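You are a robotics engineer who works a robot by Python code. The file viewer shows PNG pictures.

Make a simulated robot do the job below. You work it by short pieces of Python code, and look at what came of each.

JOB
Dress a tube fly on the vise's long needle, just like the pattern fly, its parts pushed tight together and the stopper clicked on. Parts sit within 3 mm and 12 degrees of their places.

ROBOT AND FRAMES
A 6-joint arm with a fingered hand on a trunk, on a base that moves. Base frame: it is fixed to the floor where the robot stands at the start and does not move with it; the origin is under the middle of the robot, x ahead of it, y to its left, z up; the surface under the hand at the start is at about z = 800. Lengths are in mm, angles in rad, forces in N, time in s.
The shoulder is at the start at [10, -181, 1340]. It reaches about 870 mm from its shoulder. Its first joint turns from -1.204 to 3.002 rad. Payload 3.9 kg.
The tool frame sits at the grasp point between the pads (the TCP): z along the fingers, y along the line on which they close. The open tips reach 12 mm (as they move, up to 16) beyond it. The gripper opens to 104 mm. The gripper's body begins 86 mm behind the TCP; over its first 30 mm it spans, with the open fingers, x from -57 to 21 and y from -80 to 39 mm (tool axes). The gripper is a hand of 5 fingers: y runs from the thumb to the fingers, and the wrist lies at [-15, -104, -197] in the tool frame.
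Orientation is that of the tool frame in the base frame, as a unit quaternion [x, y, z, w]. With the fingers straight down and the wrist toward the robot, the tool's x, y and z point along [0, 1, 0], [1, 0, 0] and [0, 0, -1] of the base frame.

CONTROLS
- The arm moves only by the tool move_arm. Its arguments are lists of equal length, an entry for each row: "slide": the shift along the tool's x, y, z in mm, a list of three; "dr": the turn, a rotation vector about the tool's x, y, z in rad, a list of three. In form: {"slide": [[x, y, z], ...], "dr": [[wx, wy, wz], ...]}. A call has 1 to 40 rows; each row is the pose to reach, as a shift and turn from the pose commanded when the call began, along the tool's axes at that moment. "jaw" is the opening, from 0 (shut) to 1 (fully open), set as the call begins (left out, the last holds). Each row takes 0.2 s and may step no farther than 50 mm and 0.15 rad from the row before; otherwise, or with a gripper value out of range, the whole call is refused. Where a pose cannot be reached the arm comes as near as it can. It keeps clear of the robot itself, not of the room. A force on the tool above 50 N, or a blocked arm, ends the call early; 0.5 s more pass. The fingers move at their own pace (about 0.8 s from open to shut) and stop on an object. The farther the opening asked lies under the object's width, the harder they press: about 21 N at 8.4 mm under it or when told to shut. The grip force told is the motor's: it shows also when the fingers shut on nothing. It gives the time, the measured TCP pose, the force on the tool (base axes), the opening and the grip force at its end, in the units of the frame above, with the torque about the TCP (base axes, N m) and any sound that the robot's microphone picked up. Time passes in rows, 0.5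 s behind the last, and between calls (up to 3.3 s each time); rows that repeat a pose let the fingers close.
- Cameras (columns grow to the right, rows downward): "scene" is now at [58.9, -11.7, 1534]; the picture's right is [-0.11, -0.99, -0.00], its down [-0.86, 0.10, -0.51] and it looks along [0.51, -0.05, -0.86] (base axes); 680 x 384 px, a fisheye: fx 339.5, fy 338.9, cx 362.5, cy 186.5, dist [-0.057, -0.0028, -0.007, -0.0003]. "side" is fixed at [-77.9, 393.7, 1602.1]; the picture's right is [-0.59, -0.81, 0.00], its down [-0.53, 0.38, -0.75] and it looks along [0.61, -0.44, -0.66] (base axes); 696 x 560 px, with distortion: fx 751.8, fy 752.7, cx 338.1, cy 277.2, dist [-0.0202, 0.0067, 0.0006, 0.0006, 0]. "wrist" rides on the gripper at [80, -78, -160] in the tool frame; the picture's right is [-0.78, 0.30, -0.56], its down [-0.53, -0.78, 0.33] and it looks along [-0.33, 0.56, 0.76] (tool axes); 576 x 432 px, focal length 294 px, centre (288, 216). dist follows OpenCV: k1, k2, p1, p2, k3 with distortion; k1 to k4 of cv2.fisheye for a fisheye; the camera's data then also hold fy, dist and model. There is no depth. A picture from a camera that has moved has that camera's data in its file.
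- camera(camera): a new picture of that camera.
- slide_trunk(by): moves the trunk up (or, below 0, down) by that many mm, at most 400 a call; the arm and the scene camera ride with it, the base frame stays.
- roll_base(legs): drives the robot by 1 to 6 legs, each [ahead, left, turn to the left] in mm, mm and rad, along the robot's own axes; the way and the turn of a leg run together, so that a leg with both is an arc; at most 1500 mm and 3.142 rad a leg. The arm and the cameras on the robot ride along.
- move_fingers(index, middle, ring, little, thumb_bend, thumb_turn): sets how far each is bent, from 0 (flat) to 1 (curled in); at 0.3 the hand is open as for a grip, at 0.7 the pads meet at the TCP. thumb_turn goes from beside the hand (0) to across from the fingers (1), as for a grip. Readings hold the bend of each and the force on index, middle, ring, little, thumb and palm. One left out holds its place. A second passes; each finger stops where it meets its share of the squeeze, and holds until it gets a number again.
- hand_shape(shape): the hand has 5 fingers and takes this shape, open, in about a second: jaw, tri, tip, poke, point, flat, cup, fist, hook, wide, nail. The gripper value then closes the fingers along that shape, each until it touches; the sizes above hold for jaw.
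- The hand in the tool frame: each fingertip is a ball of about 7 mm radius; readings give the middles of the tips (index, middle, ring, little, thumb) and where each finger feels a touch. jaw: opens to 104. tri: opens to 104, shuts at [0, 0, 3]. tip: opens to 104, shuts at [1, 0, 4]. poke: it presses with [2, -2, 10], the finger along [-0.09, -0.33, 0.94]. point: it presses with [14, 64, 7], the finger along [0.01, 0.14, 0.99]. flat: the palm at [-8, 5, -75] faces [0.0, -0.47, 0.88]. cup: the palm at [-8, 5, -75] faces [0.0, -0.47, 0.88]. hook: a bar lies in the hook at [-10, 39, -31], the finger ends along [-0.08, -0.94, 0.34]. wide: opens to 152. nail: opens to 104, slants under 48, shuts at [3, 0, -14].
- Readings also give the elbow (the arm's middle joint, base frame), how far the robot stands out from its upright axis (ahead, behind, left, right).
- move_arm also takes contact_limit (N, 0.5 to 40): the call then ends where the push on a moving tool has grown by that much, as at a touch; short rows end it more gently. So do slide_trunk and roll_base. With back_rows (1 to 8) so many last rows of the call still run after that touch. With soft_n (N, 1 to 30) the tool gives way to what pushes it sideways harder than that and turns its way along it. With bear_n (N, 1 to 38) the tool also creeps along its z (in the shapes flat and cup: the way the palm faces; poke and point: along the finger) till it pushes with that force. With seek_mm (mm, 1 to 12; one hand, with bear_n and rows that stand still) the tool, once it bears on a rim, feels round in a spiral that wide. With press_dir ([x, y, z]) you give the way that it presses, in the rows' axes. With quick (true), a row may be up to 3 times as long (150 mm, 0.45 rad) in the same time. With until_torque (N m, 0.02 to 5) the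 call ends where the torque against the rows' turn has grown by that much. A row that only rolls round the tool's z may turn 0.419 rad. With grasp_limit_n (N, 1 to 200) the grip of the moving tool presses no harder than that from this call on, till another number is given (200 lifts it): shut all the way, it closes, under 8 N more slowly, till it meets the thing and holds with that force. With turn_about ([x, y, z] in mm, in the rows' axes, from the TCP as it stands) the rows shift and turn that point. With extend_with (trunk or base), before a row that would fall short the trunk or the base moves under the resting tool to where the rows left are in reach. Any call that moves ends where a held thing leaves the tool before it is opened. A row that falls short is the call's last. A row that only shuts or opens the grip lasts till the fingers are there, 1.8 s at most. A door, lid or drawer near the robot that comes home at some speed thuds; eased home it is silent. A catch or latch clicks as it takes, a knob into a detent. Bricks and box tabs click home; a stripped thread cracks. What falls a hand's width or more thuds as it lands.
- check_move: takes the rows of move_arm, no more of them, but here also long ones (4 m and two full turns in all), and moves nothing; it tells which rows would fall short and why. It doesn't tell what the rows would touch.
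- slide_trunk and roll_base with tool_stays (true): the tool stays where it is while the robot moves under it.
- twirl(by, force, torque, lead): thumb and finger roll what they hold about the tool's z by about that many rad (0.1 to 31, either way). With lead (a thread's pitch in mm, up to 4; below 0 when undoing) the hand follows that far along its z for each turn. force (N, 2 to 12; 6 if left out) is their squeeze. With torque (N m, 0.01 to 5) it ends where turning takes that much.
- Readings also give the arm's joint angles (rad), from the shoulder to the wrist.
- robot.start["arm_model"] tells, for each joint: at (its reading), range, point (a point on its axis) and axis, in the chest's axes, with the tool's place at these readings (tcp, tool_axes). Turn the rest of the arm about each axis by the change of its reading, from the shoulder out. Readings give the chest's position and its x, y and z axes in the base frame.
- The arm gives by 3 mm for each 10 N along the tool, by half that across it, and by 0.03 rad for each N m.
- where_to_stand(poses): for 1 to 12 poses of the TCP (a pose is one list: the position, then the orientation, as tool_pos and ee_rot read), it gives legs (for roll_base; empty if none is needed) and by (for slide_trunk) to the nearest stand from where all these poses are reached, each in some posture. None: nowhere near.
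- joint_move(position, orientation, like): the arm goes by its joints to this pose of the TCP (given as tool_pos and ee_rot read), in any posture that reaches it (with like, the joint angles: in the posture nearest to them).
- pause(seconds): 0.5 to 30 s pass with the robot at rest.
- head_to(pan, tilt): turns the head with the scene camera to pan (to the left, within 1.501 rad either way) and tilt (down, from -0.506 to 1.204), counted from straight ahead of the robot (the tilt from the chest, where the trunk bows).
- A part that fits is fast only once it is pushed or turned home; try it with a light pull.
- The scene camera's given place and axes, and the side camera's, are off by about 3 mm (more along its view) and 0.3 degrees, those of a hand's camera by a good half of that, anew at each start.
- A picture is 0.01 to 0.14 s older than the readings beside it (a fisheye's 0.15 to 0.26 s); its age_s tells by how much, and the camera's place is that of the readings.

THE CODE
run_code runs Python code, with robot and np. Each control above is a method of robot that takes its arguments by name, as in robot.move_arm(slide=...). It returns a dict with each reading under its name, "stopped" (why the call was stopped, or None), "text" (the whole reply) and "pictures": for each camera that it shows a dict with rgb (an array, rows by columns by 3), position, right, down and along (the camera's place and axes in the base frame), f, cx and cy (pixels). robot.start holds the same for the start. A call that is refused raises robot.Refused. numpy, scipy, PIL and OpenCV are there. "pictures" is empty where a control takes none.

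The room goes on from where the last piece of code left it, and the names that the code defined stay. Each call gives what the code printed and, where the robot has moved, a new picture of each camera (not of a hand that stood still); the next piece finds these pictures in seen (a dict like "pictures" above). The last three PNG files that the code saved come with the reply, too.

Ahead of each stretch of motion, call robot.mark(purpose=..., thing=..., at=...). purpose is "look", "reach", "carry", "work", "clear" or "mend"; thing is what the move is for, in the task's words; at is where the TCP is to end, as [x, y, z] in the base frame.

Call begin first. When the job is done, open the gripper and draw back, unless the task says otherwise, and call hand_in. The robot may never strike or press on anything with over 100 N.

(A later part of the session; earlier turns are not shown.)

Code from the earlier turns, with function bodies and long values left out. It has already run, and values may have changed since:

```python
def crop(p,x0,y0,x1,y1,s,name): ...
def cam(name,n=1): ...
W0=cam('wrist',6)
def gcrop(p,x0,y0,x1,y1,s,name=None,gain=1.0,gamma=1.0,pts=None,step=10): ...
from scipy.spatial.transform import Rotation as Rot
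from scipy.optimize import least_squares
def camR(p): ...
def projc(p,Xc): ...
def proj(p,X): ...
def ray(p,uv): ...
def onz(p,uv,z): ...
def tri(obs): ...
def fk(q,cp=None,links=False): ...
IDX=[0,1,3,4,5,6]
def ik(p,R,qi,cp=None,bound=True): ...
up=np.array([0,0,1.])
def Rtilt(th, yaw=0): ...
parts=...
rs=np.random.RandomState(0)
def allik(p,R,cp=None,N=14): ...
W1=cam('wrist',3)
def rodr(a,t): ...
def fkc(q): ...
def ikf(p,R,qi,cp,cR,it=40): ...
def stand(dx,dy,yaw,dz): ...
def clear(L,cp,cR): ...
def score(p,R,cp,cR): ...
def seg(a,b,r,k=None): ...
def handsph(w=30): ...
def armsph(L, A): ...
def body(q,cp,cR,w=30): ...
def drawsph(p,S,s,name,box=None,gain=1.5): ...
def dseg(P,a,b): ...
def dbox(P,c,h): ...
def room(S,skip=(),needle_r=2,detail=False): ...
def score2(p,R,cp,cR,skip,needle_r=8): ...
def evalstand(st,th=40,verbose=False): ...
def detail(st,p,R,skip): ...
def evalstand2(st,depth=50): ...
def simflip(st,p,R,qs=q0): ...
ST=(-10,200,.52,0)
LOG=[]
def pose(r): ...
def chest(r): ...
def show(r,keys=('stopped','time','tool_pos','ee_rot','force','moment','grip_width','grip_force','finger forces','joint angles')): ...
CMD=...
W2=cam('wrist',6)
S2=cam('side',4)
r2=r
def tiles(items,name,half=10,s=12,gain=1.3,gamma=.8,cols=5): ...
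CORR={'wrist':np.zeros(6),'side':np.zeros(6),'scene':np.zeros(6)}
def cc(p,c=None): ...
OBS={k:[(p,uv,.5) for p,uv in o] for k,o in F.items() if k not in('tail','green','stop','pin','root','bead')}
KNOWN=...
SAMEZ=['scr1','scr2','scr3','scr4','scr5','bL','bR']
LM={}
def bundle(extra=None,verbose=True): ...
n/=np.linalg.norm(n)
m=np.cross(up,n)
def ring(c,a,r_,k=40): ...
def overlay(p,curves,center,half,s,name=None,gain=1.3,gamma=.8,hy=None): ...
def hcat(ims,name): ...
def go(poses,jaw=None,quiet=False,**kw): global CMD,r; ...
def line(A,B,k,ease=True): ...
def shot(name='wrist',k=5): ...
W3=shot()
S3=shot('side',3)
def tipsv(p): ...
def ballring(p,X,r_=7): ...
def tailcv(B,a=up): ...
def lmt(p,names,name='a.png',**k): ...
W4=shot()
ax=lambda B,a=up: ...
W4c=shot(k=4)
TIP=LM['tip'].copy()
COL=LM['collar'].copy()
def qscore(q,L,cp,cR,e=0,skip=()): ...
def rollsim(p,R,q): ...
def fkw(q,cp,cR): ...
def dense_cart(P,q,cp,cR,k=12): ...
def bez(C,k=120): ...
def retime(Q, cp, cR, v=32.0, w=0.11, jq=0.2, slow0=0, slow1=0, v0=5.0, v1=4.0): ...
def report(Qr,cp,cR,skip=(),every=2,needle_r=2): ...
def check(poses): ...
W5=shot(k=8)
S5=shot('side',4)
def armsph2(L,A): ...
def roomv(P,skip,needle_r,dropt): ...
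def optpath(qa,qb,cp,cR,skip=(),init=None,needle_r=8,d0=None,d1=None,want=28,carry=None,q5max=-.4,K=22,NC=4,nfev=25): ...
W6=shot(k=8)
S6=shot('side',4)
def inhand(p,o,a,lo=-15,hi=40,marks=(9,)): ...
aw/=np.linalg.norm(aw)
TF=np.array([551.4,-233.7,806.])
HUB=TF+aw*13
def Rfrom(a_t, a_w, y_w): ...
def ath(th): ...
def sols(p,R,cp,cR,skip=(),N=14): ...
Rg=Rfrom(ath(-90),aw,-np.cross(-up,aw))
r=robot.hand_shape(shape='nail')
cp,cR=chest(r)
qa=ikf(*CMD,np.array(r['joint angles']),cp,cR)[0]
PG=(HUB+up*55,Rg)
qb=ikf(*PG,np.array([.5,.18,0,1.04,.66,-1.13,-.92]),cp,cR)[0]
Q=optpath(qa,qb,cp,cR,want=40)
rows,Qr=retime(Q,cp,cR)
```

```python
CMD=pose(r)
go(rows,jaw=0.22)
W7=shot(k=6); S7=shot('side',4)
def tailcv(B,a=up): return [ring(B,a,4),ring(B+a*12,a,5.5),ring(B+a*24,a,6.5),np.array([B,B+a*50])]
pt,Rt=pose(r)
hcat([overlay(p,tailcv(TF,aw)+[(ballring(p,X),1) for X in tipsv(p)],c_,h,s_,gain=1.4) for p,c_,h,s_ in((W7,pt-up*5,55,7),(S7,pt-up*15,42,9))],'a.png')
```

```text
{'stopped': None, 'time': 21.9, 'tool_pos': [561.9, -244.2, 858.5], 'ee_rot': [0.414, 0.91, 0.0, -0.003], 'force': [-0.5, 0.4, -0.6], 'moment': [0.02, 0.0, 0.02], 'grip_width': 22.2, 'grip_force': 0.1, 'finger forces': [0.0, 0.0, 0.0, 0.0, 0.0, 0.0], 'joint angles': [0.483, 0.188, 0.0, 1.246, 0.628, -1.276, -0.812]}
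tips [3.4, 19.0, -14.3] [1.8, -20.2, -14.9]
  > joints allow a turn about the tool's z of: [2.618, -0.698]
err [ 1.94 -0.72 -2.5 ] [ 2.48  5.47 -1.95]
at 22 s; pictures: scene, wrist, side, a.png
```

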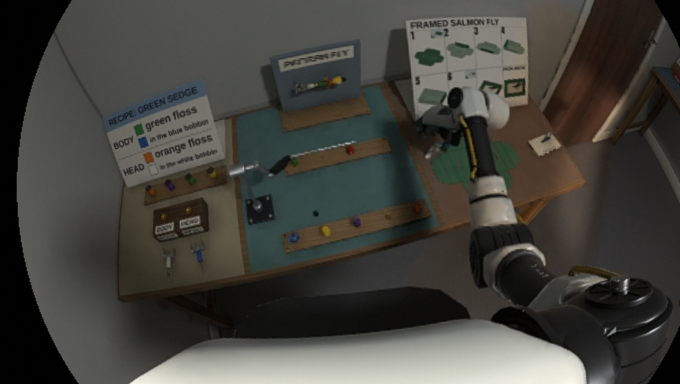

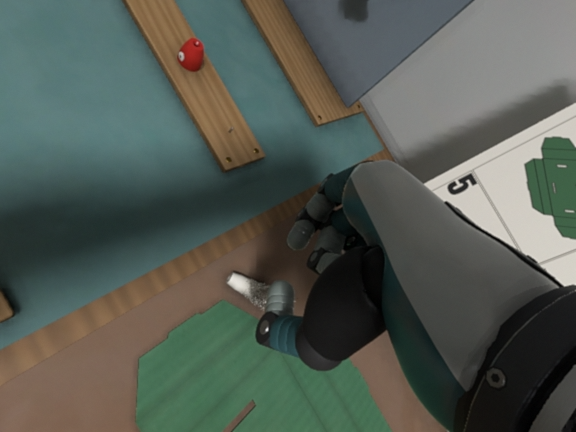

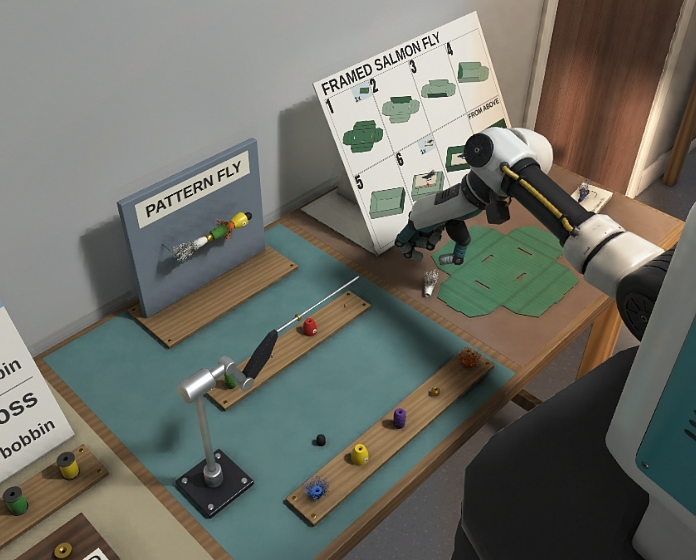

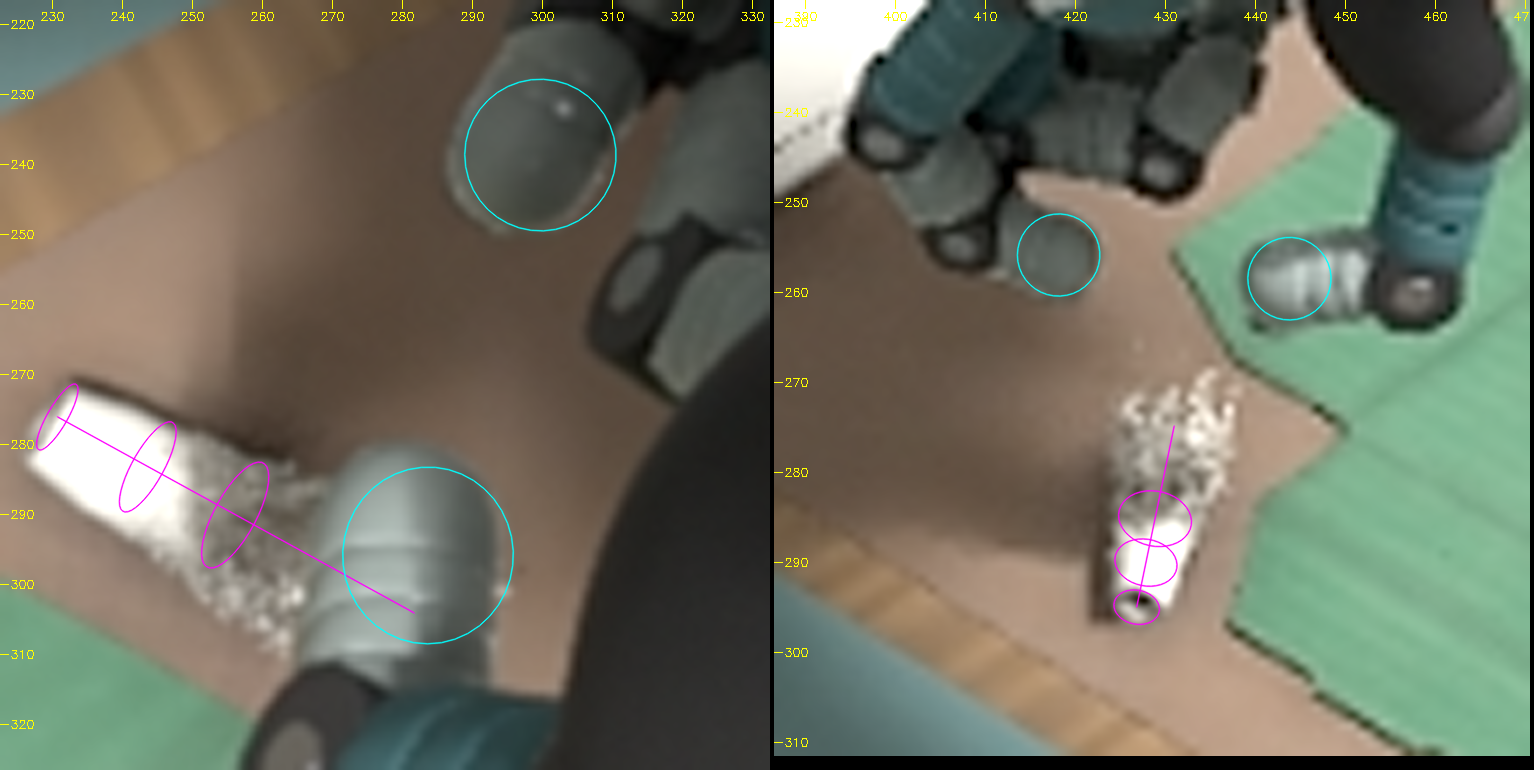

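```python
cps,cRs=stand(*ST)
for th in (0,25):
    print('stop pick',th,[(psi,[(a,b[IDX]) for a,b in sols(np.array(parts['stop'])+up*3,Rtilt(th,psi),cps,cRs,('stop',),6)][:1]) for psi in (-30,0,30,60)])
    for ph in range(-90,91,30):
        y=m*np.cos(np.radians(ph))+up*np.sin(np.radians(ph)); R=Rfrom(ath(th),n,y)
        print(th,ph,[(a,b[IDX]) for a,b in sols(TIP+n*5,R,cps,cRs,('needle',),8)])
for uv in ((270,402),(292,371),(313,366),(303,335)): 
    X=onz(cc(W6),uv,801); print(X, Rg.T@(X-HUB))
lmt(W7,LM.keys(),'c.png',half=12,s=10)
```

```text
stop pick 0 [(-30, [(0.29, array([-0.35,  0.11,  1.87, -0.44, -1.15,  1.05]))]), (0, [(0.57, array([-0.45,  0.3 ,  1.94, -0.08, -0.91,  0.6 ]))]), (30, [(0.55, array([-0.49,  0.54,  1.96,  0.45, -0.77,  0.05]))]), (60, [(0.29, array([-0.42,  0.73,  1.9 ,  1.04, -0.84, -0.64]))])]
0 -90 [(0.35, array([-0.42,  1.38,  1.27,  2.51, -1.28,  1.21])), (-0.23, array([-1.38,  2.02,  1.02, -2.64, -1.34,  0.57]))]
0 -60 [(-0.16, array([-1.31,  1.88,  1.12, -2.46, -1.19,  0.  ])), (-0.26, array([-0.76,  1.53,  1.27,  3.12, -1.  ,  0.38]))]
0 -30 [(-0.15, array([-0.67,  1.35,  1.2 , -3.02, -1.03, -0.2 ]))]
0 0 [(-0.2, array([-0.42,  1.11,  1.  , -3.07, -1.26, -0.63]))]
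0 30 [(-0.2, array([-0.04,  0.92,  0.59,  3.06, -1.69, -0.98]))]
0 60 []
0 90 []
stop pick 25 [(-30, [(0.53, array([-0.56,  0.32,  1.88, -0.25, -0.68,  1.43]))]), (0, [(0.35, array([-0.58,  0.6 ,  1.89,  0.47, -0.5 ,  0.73]))]), (30, [(0.38, array([-0.45,  0.82,  1.79,  1.33, -0.67, -0.2 ]))]), (60, [(-0.21, array([-0.15,  0.75,  1.55,  1.52, -1.2 , -0.77]))])]
25 -90 []
25 -60 [(0.14, array([-1.01,  1.51,  1.31, -2.53, -0.96,  0.11])), (-0.29, array([-1.44,  1.81,  1.24, -2.02, -1.23, -0.1 ]))]
25 -30 [(-0.05, array([-0.55,  1.09,  1.11, -2.91, -1.13, -0.11]))]
25 0 [(-0.27, array([-0.07,  0.85,  0.59,  3.13, -1.64, -0.37]))]
25 30 []
25 60 []
25 90 []
[ 542.54 -249.15  801.  ] [  7.2  -16.84   5.  ]
[ 563.42 -274.98  801.  ] [-25.98 -18.14   5.  ]
[ 567.48 -298.55  801.  ] [-46.39 -30.6    5.  ]
[ 595.13 -297.56  801.  ] [-63.86  -9.14   5.  ]
at 22 s; pictures: c.png
```

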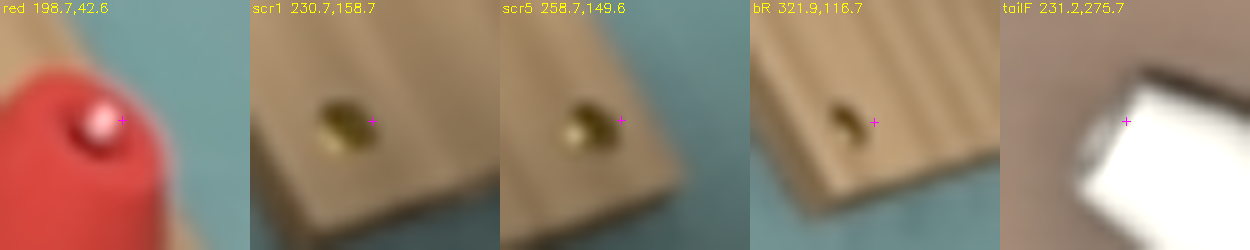

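```python
for k,uv in {'red':(196.2,43.2),'scr1':(228.1,159.3),'scr5':(255.8,150.3),'bR':(319.1,117.1)}.items(): OBS[k].append((W7,uv,.5))
OBS['tailF'].append((W7,(229.8,276.5),.8))
KNOWN+= [(W7,tipsv(W7)[0],(297.3,239.0),1.2),(W7,tipsv(W7)[1],(281.3,293.5),1.5),(S7,tipsv(S7)[0],(417.8,255.6),.8),(S7,tipsv(S7)[1],(443.4,258.8),.8)]
bundle()
for p in (W3,W5,W6,W7):
    pt,Rt=p['pose']; print(Rt.T@(p['position']-pt), Rot.from_matrix(camR(p)@Rt).as_rotvec()*1000)
```

```text
tip [486.88 -46.46 984.87] [-0.05  0.02 -0.08 -0.2   0.    0.12]
collar [468.68  57.3  987.  ] [ 0.01  0.01 -0.01 -0.03]
red [591.34 -37.8  830.42] [-0.09 -0.17 -0.11 -0.31 -0.07  0.71  0.25 -0.43  0.08 -0.03]
orange [ 402.37 -183.04  818.45] [ 0.02 -0.08 -0.06  0.2   0.02 -0.05]
yellow [366.3   39.58 829.77] [ 0.13  0.13 -0.11 -0.32]
scr1 [ 590.59 -139.05  808.07] [ 0.12  0.01 -0.07  0.65 -0.18 -0.18  0.22 -0.06]
scr2 [ 388.83 -206.86  808.15] [ 0.05  0.08 -0.01 -0.54  0.45  0.79]
scr3 [547.03 131.85 808.11] [ 0.02  0.05 -0.05  0.01  0.03 -0.02]
scr4 [367.78 137.97 808.1 ] [-0.09 -0.01  0.15  0.12]
scr5 [ 624.19 -133.55  808.06] [-0.09  0.36 -0.17  0.2  -0.08  0.18  0.    0.08  0.54 -0.17]
bead [ 390.35 -108.63  818.19] [ 0.09  0.37  0.22 -0.89 -0.11  0.08]
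pin [578.9   35.98 815.27] [ 0.29  0.02 -0.34 -0.23  0.24 -0.06 -0.04 -0.02]
bL [697.51 140.67 808.09] [ 0.02  0.06 -0.04 -0.22 -0.09  0.05 -0.19  0.1   0.06  0.03]
bR [ 736.2  -100.28  808.07] [ 0.15  0.2   0.2  -0.05  0.    0.08 -0.39  0.05 -0.35  0.27  0.75 -0.02]
pbead [739.74  36.21 926.57] [-0.58 -0.04 -0.02  0.13  0.04  0.09 -0.16 -0.1   0.33 -0.07]
tailF [ 551.1  -234.61  806.33] [ 0.19 -0.37 -0.14  0.16 -0.79  0.17]
known [-0.05 -1.02]
known [-0.21 -1.79]
known [-0.8 -0.4]
known [-0.4  -0.19]
known [-0.77  0.27]
known [-0.04 -0.99]
known [-0.16  1.38]
known [-0.17  0.05]
known [-0.16 -0.52]
wrist [ 1.96  0.26 -0.44] [ 3.44 -0.92 -1.78]
side [-0.02  0.25 -2.87] [-2.28 -0.64 -1.94]
scene [ 1.18  0.97 -4.55] [ 5.   -2.14 -0.67]
sd wrist [0.5  0.53 0.73 1.62 1.62 1.77] cost 22.612497175883558
[  81.1   -77.83 -158.17] [  673.59  -674.64 -2504.87]
[  80.61  -76.58 -159.6 ] [  672.76  -671.19 -2505.38]
[  79.98  -78.12 -161.3 ] [  674.81  -670.58 -2507.99]
[  81.94  -78.04 -159.46] [  673.09  -671.87 -2504.42]
at 22 s; pictures: none, as the robot has not moved
```

```python
ms=[];mr=[]
for x in [robot.start]+LOG:
    if 'wrist' in x['pictures']:
        p=x['pictures']['wrist']; pt,Rt=pose(x); ms.append(Rt.T@(p['position']-pt)); mr.append(Rot.from_matrix(camR(p)@Rt))
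print(np.array(ms)); MP=np.mean(ms,0); MR=Rot.concatenate(mr).mean().as_matrix(); print(MP,[(a*Rot.from_matrix(MR).inv()).magnitude().round(4) for a in mr])
def toolof(p):
    Rt=camR(p).T@MR; return p['position']-Rt@MP,Rt
def shot(name='wrist',k=5):
    global NOW
    p=cam(name,k); p['kind']=name; p['tips']=np.array(r['fingertips'])
    if name=='wrist': NOW=toolof(p)
    p['pose']=NOW; return p
W2['tips']=S2['tips']=np.array(r2['fingertips'])
for w,ss in ((W2,[S2]),(W3,[S3]),(W5,[S5]),(W6,[S6]),(W7,[S7])):
    w['pose']=toolof(w)
    for s_ in ss: s_['pose']=w['pose']
NOW=W7['pose']; print(NOW[0]-CMD[0])
KNOWN=[(W2,tipsv(W2)[0],(301.8,203.8),1.5),(W2,tipsv(W2)[1],(245.5,370.5),2.5),(S2,tipsv(S2)[0],(346.8,240.3),1.),(S2,tipsv(S2)[1],(383.8,287),1.3),(W3,tipsv(W3)[0],(288.7,244.5),1.2),
 (W7,tipsv(W7)[0],(297.3,239.0),1.2),(W7,tipsv(W7)[1],(281.3,293.5),1.5),(S7,tipsv(S7)[0],(417.8,255.6),.8),(S7,tipsv(S7)[1],(443.4,258.8),.8)]
bundle()
```

```text
[[  80.72  -77.72 -158.28]]
Traceback (most recent call last):
  File "code40", line 6, in <module>
    print(np.array(ms)); MP=np.mean(ms,0); MR=Rot.concatenate(mr).mean().as_matrix(); print(MP,[(a*Rot.from_matrix(MR).inv()).magnitude().round(4) for a in mr])
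                                                                                                ^^^^^^^^^^^^^^^^^^^^^^^^^^^^^^^^^^^^^^^^^^^^^^^
AttributeError: 'float' object has no attribute 'round'
at 22 s; pictures: none, as the robot has not moved
```

```python
pairs=[(W0,pose(robot.start)),(W2,pose(r2))]+[(w,w['pose']) for w in (W3,W4,W4c,W5,W6,W7)]
ms=[Rt.T@(p['position']-pt) for p,(pt,Rt) in pairs]; mr=[Rot.from_matrix(camR(p)@Rt) for p,(pt,Rt) in pairs]
print(np.array(ms)); MP=np.array([80.4,-77.7,-159.7]); MR=Rot.concatenate(mr).mean().as_matrix(); print(np.mean(ms,0),[round(float((a*Rot.from_matrix(MR).inv()).magnitude()),4) for a in mr])
def toolof(p):
    Rt=camR(p).T@MR; return p['position']-Rt@MP,Rt
def shot(name='wrist',k=5):
    global NOW
    p=cam(name,k); p['kind']=name; p['tips']=np.array(r['fingertips'])
    if name=='wrist': NOW=toolof(p)
    p['pose']=NOW; return p
W2['tips']=S2['tips']=np.array(r2['fingertips'])
for w,ss in ((W2,[S2]),(W3,[S3]),(W5,[S5]),(W6,[S6]),(W7,[S7])):
    w['pose']=toolof(w)
    for s_ in ss: s_['pose']=w['pose']
NOW=W7['pose']; print(NOW[0]-CMD[0])
KNOWN=[(W2,tipsv(W2)[0],(301.8,203.8),1.5),(W2,tipsv(W2)[1],(245.5,370.5),2.5),(S2,tipsv(S2)[0],(346.8,240.3),1.),(S2,tipsv(S2)[1],(383.8,287),1.3),(W3,tipsv(W3)[0],(288.7,244.5),1.2),
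 (W7,tipsv(W7)[0],(297.3,239.0),1.2),(W7,tipsv(W7)[1],(281.3,293.5),1.5),(S7,tipsv(S7)[0],(417.8,255.6),.8),(S7,tipsv(S7)[1],(443.4,258.8),.8)]
bundle(verbose=False)
for w,nm in ((W0,'W0'),(W2,'W2'),(W3,'W3'),(W6,'W6'),(W7,'W7')):
    e=[proj(cc(w),LM[k])-uv for k in OBS for p,uv,s in OBS[k] if p is w]; print(nm,np.mean(e,0),np.std(e,0))
for p,X,uv,s in KNOWN: print(proj(cc(p),X)-uv,end=' ')
print(LM['tip'],LM['tailF'])
```

```text
[[  80.72  -77.72 -158.28]
 [  81.37  -76.52 -159.51]
 [  81.1   -77.83 -158.17]
 [  79.74  -76.46 -158.18]
 [  79.8   -76.46 -158.25]
 [  80.61  -76.58 -159.6 ]
 [  79.98  -78.12 -161.3 ]
 [  81.94  -78.04 -159.46]]
[  80.66  -77.22 -159.09] [0.0003, 0.0016, 0.0029, 0.0015, 0.0015, 0.0005, 0.0028, 0.0012]
[ 0.77  0.4  -2.67]
wrist [ 1.25  0.01 -0.58] [ 3.67 -1.41 -2.65]
side [-0.51  0.13 -3.62] [-1.88 -0.52 -3.1 ]
scene [ 0.82  1.04 -4.74] [ 5.01 -1.58 -1.44]
sd wrist [0.52 0.54 0.74 1.62 1.63 1.78] cost 30.149232982378955
W0 [-0.72  0.16] [0.18 0.31]
W2 [-0.25  0.9 ] [0.25 0.27]
W3 [ 0.24 -0.26] [0.32 0.24]
W6 [-0.52  0.02] [0.24 0.17]
W7 [ 1.5  -0.59] [0.44 0.1 ]
[-0.52 -1.58] [-0.15 -3.03] [-1.35 -0.98] [-0.87 -0.95] [-1.58 -0.34] [ 0.05 -1.93] [-0.11  0.51] [0.09 0.49] [ 0.12 -0.1 ] [486.88 -45.72 984.89] [ 551.14 -233.96  805.9 ]
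at 22 s; pictures: none, as the robot has not moved
```

```python
MP=np.array([80.4,-77.6,-159.6])
def avgpose(A,B): return (A[0]+B[0])/2, Rot.from_rotvec(Rot.from_matrix(B[1]@A[1].T).as_rotvec()/2).as_matrix()@A[1]
for (w,rd),mm in zip(pairs,ms): w['prior']=avgpose(rd,toolof(w)); w['pose']=w['prior']
W1['prior']=W1['pose']=W0['prior']
for w,s_ in ((W2,S2),(W3,S3),(W5,S5),(W6,S6),(W7,S7)): s_['w']=w
def wcam(p,tp,c):
    R=MR@tp[1].T; q=dict(p); q['position']=tp[0]+tp[1]@MP+R.T@c[:3]; q['right'],q['down'],q['along']=Rot.from_rotvec(c[3:]).as_matrix()@R; return q
def cc(p,c=None):
    c=CORR[p['kind']] if c is None else c
    if p['kind']=='wrist': return wcam(p,p['pose'],c)
    c=c+p.get('D',0)
    R=camR(p); q=dict(p); q['position']=p['position']+R.T@c[:3]; q['right'],q['down'],q['along']=Rot.from_rotvec(c[3:]).as_matrix()@R; return q
def tipsv(p):
    w=p.get('w',p); pt,Rt=w['pose']; return [pt+Rt@w['tips'][j] for j in (0,4)]
def shot(name='wrist',k=5):
    global NOW,LASTW
    p=cam(name,k); p['kind']=name; p['tips']=np.array(r['fingertips'])
    if name=='wrist': p['prior']=p['pose']=NOW=avgpose(pose(r),toolof(p)); LASTW=p
    else: p['w']=LASTW
    return p
# known points: (picture, point in the tool frame, pixel, sigma)
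KN=[(W2,W2['tips'][0],(301.8,203.8),1.5),(W2,W2['tips'][4],(245.5,370.5),2.5),(S2,W2['tips'][0],(346.8,240.3),1.),(S2,W2['tips'][4],(383.8,287),1.3),(W3,W3['tips'][0],(288.7,244.5),1.2),
 (W7,W7['tips'][0],(297.3,239.0),1.2),(W7,W7['tips'][4],(281.3,293.5),1.5),(S7,W7['tips'][0],(417.8,255.6),.8),(S7,W7['tips'][4],(443.4,258.8),.8)]
def pert(w,d): return w['prior'][0]+d[:3], Rot.from_rotvec(d[3:]).as_matrix()@w['prior'][1]
def bundle(verbose=False):
    names=list(OBS); X0=[LM[k] if k in LM else tri([(cc(p),uv) for p,uv,_ in OBS[k]])[0] for k in names]
    wp=[]
    for p in [o[0] for k in names for o in OBS[k]]+[o[0].get('w',o[0]) for o in KN]:
        if p['kind']!='side' and not any(p is w for w in wp): wp.append(p)
    ix={id(w):i for i,w in enumerate(wp)}; R0={}
    def un(x): return {'wrist':x[:6],'side':x[6:12],'scene':x[12:18]},x[18:18+3*len(names)].reshape(-1,3),x[18+3*len(names):].reshape(-1,6)
    def f(x,rep=False):
        C,X,D=un(x); cams={}
        def g(p):
            if id(p) not in cams:
                c=C[p['kind']]
                if p['kind']=='wrist': q=wcam(p,pert(p,D[ix[id(p)]]),c); pos=q['position']; R=np.array([q['right'],q['down'],q['along']])
                else:
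                    if id(p) in ix: c=c+D[ix[id(p)]]
                    if id(p) not in R0: R0[id(p)]=camR(p)
                    R=R0[id(p)]; pos=p['position']+R.T@c[:3]; R=Rot.from_rotvec(c[3:]).as_matrix()@R
                cams[id(p)]=(pos,R)
            return cams[id(p)]
        def pr(p,Xw):
            pos,R=g(p); return projc(p,R@(Xw-pos))[0]
        out=[]
        for i,k in enumerate(names):
            e=[(pr(p,X[i])-uv) for p,uv,s in OBS[k]]; out+=[a/o[2] for a,o in zip(e,OBS[k])]
            if rep: print(k,X[i],np.array(e).ravel().round(1))
        for p,Xk,uv,s in KN:
            w=p.get('w',p); tp=pert(w,D[ix[id(w)]]); e=pr(p,tp[0]+tp[1]@Xk)-uv; out.append(e/s)
            if rep: print(e,end=' ')
        z=np.array([X[names.index(k)][2] for k in SAMEZ]); out.append((z-z.mean())/.3)
        out+=[C['wrist']/[1.5,1.5,2,.003,.003,.003],C['side']/[3,3,5,.005,.005,.005],C['scene']/[3,3,5,.005,.005,.005],(D/[.7,.7,.7,.0015,.0015,.0015]).ravel()]
        return np.concatenate(out)
    x0=np.r_[CORR['wrist'],CORR['side'],CORR['scene'],np.ravel(X0),np.zeros(6*len(wp))]
    s=least_squares(f,x0,x_scale='jac',max_nfev=8); C,X,D=un(s.x); CORR.update({k:v.copy() for k,v in C.items()}); LM.update(dict(zip(names,X)))
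    for w,d in zip(wp,D):
        if w['kind']=='wrist': w['pose']=pert(w,d)
        else: w['D']=d.copy()
    if verbose: f(s.x,True); print(); print(D*[1,1,1,1e3,1e3,1e3])
    print('wrist',C['wrist']*[1,1,1,1e3,1e3,1e3],'side',C['side']*[1,1,1,1e3,1e3,1e3],'cost',round(s.cost,1))
bundle(True)
```

```text
tip [487.18 -46.23 984.77] [-0.   0.  -0.1 -0.2  0.   0.1]
collar [468.96  57.46 986.79] [ 0.  0. -0. -0.]
red [591.76 -37.59 830.22] [-0.1 -0.2 -0.1 -0.3  0.   0.4  0.2 -0.3 -0.1 -0. ]
orange [ 403.01 -183.02  818.25] [ 0.  -0.1 -0.1  0.2  0.  -0. ]
yellow [366.62  39.59 829.61] [ 0.1  0.1 -0.1 -0.3]
scr1 [ 591.36 -138.75  807.78] [ 0.   0.  -0.   0.6 -0.2 -0.1  0.2 -0. ]
scr2 [ 389.52 -206.89  807.85] [ 0.   0.1  0.  -0.5  0.5  0.8]
scr3 [547.29 131.92 807.78] [ 0.1  0.  -0.   0.  -0.  -0.1]
scr4 [368.04 137.93 807.8 ] [-0.1 -0.   0.2  0.1]
scr5 [ 624.76 -133.22  807.77] [-0.1  0.4 -0.2  0.2 -0.1 -0.1  0.   0.2  0.4 -0.1]
bead [ 390.89 -108.63  817.98] [ 0.1  0.4  0.2 -0.9 -0.1  0.1]
pin [579.24  36.21 814.95] [ 0.3  0.1 -0.3 -0.2  0.3 -0.2 -0.1  0.1]
bL [697.78 141.04 807.78] [-0.   0.1 -0.  -0.2 -0.   0.  -0.2  0.1  0.   0. ]
bR [736.8  -99.84 807.75] [ 0.1  0.2  0.2 -0.   0.   0.1 -0.5  0.2 -0.1  0.   0.6  0. ]
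pbead [740.06  36.7  926.37] [-0.5 -0.1  0.1  0.1  0.   0.1 -0.2 -0.1  0.2 -0. ]
tailF [ 552.33 -234.39  805.75] [ 0.3 -0.1 -0.4  0.2 -0.4  0.1]
[-0.25 -1.03] [-0.46 -1.63] [-0.58 -0.23] [-0.14  0.  ] [-1.44  0.36] [ 0.26 -1.22] [-0.06  1.51] [ 0.03 -0.25] [ 0.06 -0.75] 
[[ 0.06  0.04 -0.08  0.42 -0.17  0.02]
 [-0.35  0.1  -0.43  0.14  0.82  0.08]
 [-0.71  0.04 -0.21 -0.05  0.07  0.41]
 [ 0.46  0.06 -0.23  0.07  0.32 -0.13]
 [ 0.85 -0.19  0.76  0.63 -1.02 -1.09]
 [-0.11  0.02  0.05 -0.18  0.21  0.39]]
wrist [ 1.18 -0.02  0.07  2.08 -1.18 -0.63] side [ 0.37  0.44 -2.51 -2.46  0.19 -0.99] cost 18.2
at 22 s; pictures: none, as the robot has not moved
```

```python
robot.mark(purpose="reach",thing="tail of the tube fly, from a stand that also reaches the needle",at=CMD[0].tolist())
r=robot.roll_base(legs=[[42,198,0.52]],tool_stays=True); print(r['text'])
W8=shot(k=6); S8=shot('side',3)
lmt(W8,LM.keys(),'c.png',half=12,s=10)
```

```text
time: 26.7
tool_pos: [560.5, -245.9, 857.7]
ee_rot: [0.411, 0.912, 0.003, 0.0]
force: [-0.4, 0.2, -0.9]
moment: [0.0, -0.03, -0.01]
grip_width: 22.2
grip_force: 0.1
shape: nail
bend: [0.72, 0.93, 0.95, 0.96, 0.5, 1.0]
finger forces: [0.0, 0.1, 0.0, 0.0, 0.1, 0.0]
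fingertips: [[3.4, 19.0, -14.3], [-9.2, -4.4, -47.4], [-25.2, -6.6, -55.2], [-35.8, -8.1, -62.6], [1.8, -20.2, -14.9]]
joint angles: [-0.305, 1.23, 0.0, 1.005, 2.126, -0.764, -1.206]
elbow: [239.4, -226.7, 1226.6]
trunk travel left (down, up): [-442.0, 15.0]
robot x, y, heading: [-6.7, 197.6, 0.52]
stands out: [333.0, 309.0, 293.0, 757.0]
chest position: [-33.3, 177.2, 1338.9]
chest axes: [[0.8679, 0.4967, -0.0002], [-0.4967, 0.8679, 0.0052], [0.0028, -0.0044, 1.0]]
head pan, tilt: [-0.112, 1.035]
at 27 s; pictures: scene, wrist, side, c.png
```

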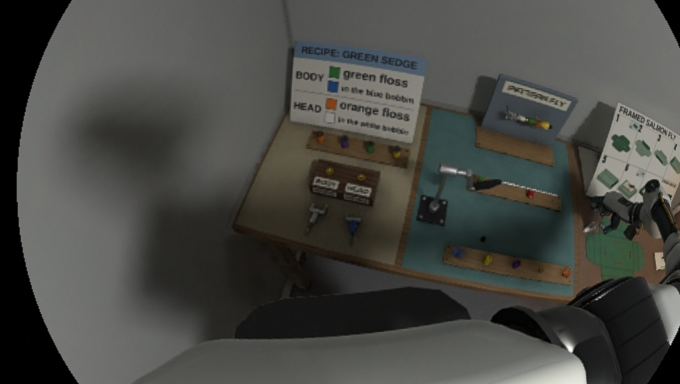

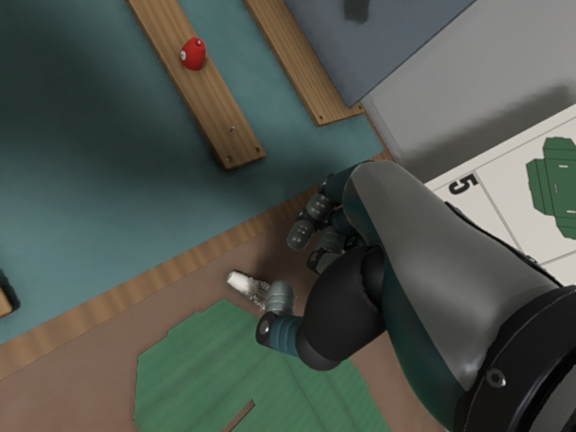

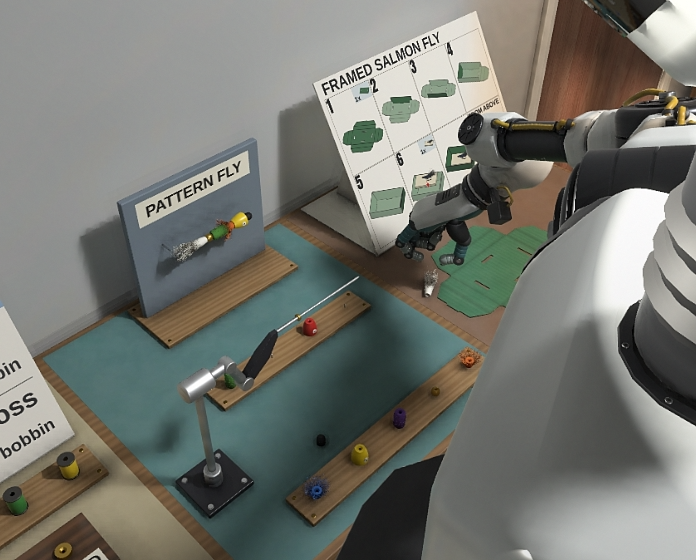

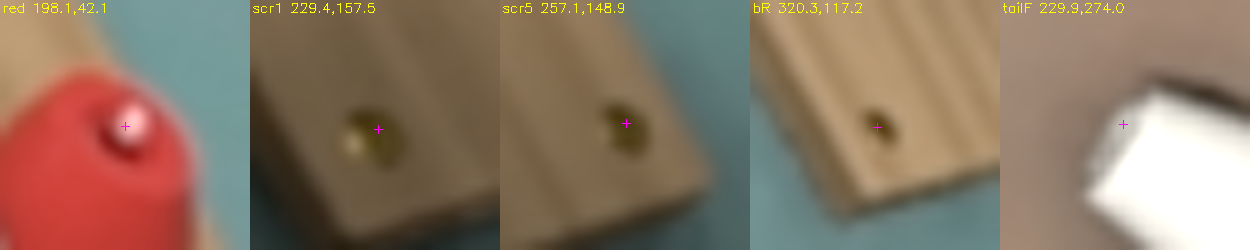

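```python
for k,uv in {'red':(198.0,42.4),'scr1':(228.8,158.6),'scr5':(256.9,149.6),'bR':(320.2,117.5)}.items(): OBS[k].append((W8,uv,.5))
OBS['tailF'].append((W8,(230.0,276.0),.8)); bundle()
TF=LM['tailF'].copy(); TF[2]=805.7
A6=onz(cc(W6),(282.5,347),806); A7=onz(cc(S6),(430.2,276),806); print(TF,A6,A7)
aw=(A6+A7)/2-TF; aw[2]=0; aw/=np.linalg.norm(aw); print(aw)
hcat([overlay(p,tailcv(TF,aw),TF+aw*22,h,s_,gain=1.1) for p,h,s_ in((W8,36,8),(W6,42,7),(S8,20,14))],'a.png')
print(W8['pose'][0]-CMD[0], Rot.from_matrix(W8['pose'][1]@CMD[1].T).as_rotvec()*1000)
```

```text
wrist [ 1.25 -0.04  0.14  2.21 -1.22 -0.42] side [ 0.32  0.37 -2.82 -2.37  0.01 -0.99] cost 19.8
[ 552.56 -235.04  805.7 ] [ 580.64 -266.93  806.  ] [ 582.37 -268.44  806.  ]
[ 0.66 -0.75  0.  ]
[ 1.45 -1.74 -2.62] [ 6.53 -2.09  5.03]
at 27 s; pictures: a.png
```

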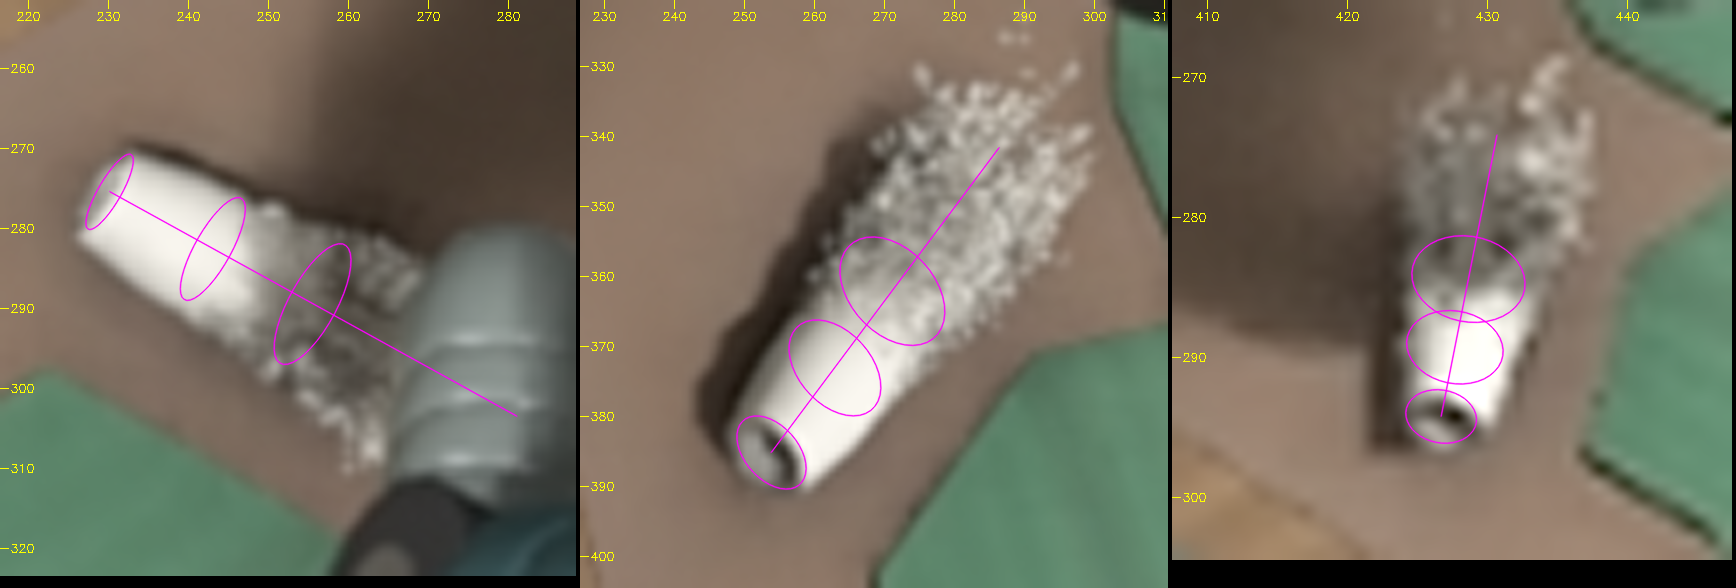

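```python
CMD=W8['pose']
Rg=Rfrom(ath(-90),aw,-np.cross(-up,aw)); NAIL=np.array([2.6,0.,-14.6])
HUB=TF+aw*13.5
G=np.r_[HUB[:2],812.]-Rg@NAIL
robot.mark(purpose="mend",thing="dropped tail of the tube fly",at=(G-up*4).tolist())
go(line(CMD,(G,Rg),7),quiet=True); print(pose(r)[0]-G,r['force'])
go([CMD]*4,bear_n=3)
W9=shot(k=4); S9=shot('side',3)
hcat([overlay(p,tailcv(TF,aw)+[(ballring(p,X),1) for X in tipsv(p)],TF+aw*15,h,s_,gain=1.3) for p,h,s_ in((W9,50,7),(S9,28,12))],'a.png')
```

```text
[ 0.36 -0.61 -1.3 ] [-0.1, -0.5, 0.8]
{'stopped': None, 'time': 29.6, 'tool_pos': [563.6, -249.1, 794.3], 'ee_rot': [0.412, 0.911, -0.004, -0.001], 'force': [-0.5, -0.4, 2.5], 'moment': [-0.04, 0.02, -0.01], 'grip_width': 22.8, 'grip_force': 0.0, 'finger forces': [0.0, 0.1, 0.0, 0.0, 2.5, 0.1], 'joint angles': [0.244, 0.969, 0.0, 0.445, 1.756, -0.995, -1.489]}
tips [3.4, 19.0, -14.3] [1.8, -20.2, -14.9]
  > mean force: [-0.7, -0.34, 1.98]
  > touch: [-, -, -, -, [0.8, -19.1, -7.3]]
  > joints allow a turn about the tool's z of: [0.0, 0.0]
err [ 0.36 -2.01 -3.1 ] [-6.48  5.11 -3.99]
at 30 s; pictures: scene, wrist, side, a.png
```

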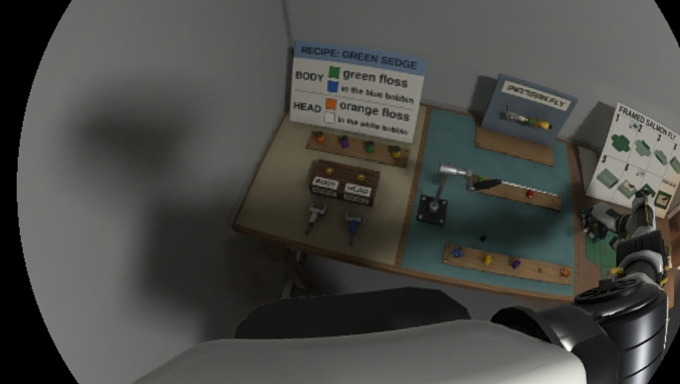

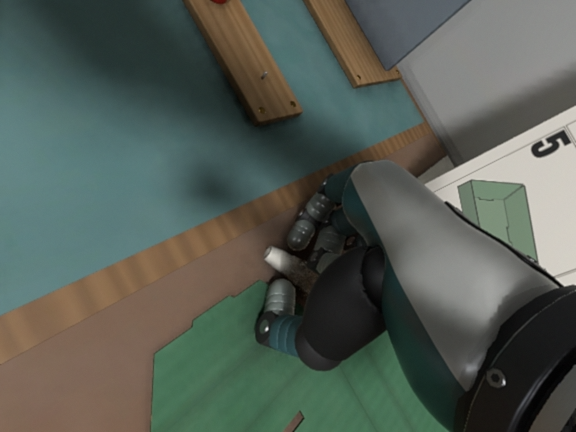

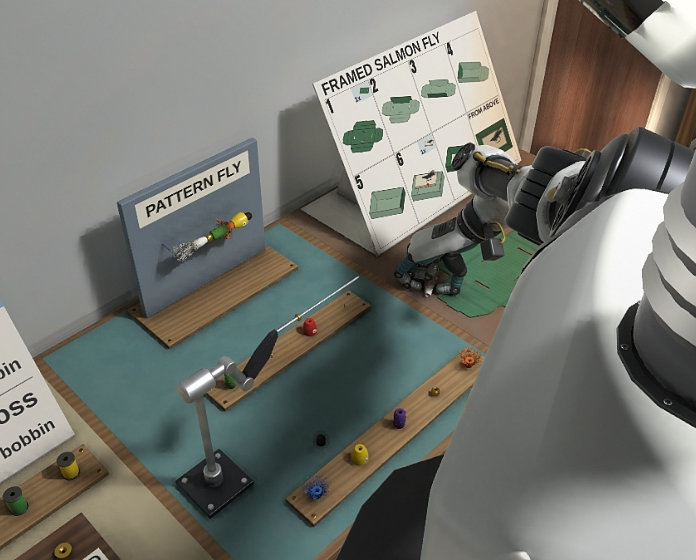

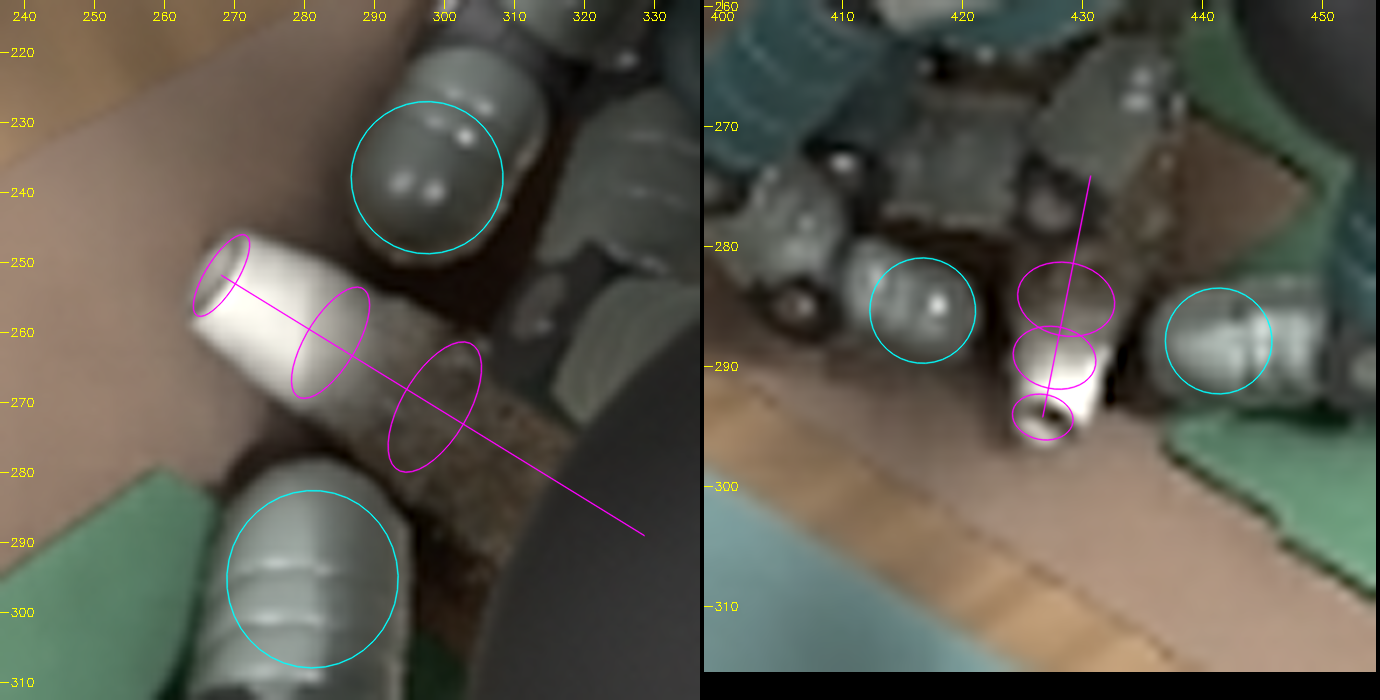

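```python
go([CMD],jaw=0,grasp_limit_n=5,bear_n=3)
p0,R0=CMD
go([(p0+up*z,R0) for z in (6,14,22,30,38,44)])
W10=shot(k=6); S10=shot('side',3)
def inhand(p,o,a,prof,lo=-15,hi=40):
    pt,Rt=p.get('w',p)['pose']; O=pt+Rt@np.array(o,float); A=Rt@a
    return [np.array([O+A*lo,O+A*hi])]+[ring(O+A*s_,A,r_) for s_,r_ in prof], O+A*5
TP=[(-13.5,4.3),(0,6.2),(10.5,6.5)]
hcat([overlay(p,*inhand(p,NAIL+[0,0,3],ath(-90),TP),h,s_,gain=1.4) for p,h,s_ in ((W10,45,8),(S10,28,12))],'a.png')
```

```text
{'stopped': None, 'time': 30.9, 'tool_pos': [563.6, -248.8, 793.8], 'ee_rot': [0.411, 0.912, -0.002, -0.001], 'force': [-0.1, -1.8, 1.3], 'moment': [0.0, 0.0, -0.02], 'grip_width': 7.2, 'grip_force': 5.4, 'finger forces': [3.8, 0.1, 0.0, 0.0, 5.6, 0.0], 'joint angles': [0.244, 0.967, 0.0, 0.445, 1.756, -0.995, -1.489]}
tips [3.8, 8.4, -13.0] [2.8, -14.5, -16.4]
  > touch: [[3.7, 2.2, -12.8], -, -, -, [2.4, -9.3, -12.7]]
  > joints allow a turn about the tool's z of: [0.349, 0.0]
err [ 0.   0.3 -0.5] [ 3.65 -1.64  2.64]
{'stopped': None, 'time': 33.5, 'tool_pos': [560.7, -245.7, 839.5], 'ee_rot': [0.411, 0.912, -0.001, -0.002], 'force': [-0.2, 0.2, -0.3], 'moment': [-0.06, -0.04, -0.02], 'grip_width': 5.5, 'grip_force': 5.3, 'finger forces': [5.0, 0.1, 0.0, 0.0, 5.0, 0.1], 'joint angles': [-0.201, 1.152, 0.0, 0.937, 2.002, -0.812, -1.211]}
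tips [3.6, 9.0, -13.6] [2.5, -12.8, -15.2]
  > touch: [[3.4, 4.3, -12.7], -, -, -, [2.9, -8.1, -14.0]]
  > joints allow a turn about the tool's z of: [0.349, -0.175]
err [-2.9  3.1  1.7] [ 2.64  1.   -0.01]
at 33 s; pictures: scene, wrist, side, a.png
```

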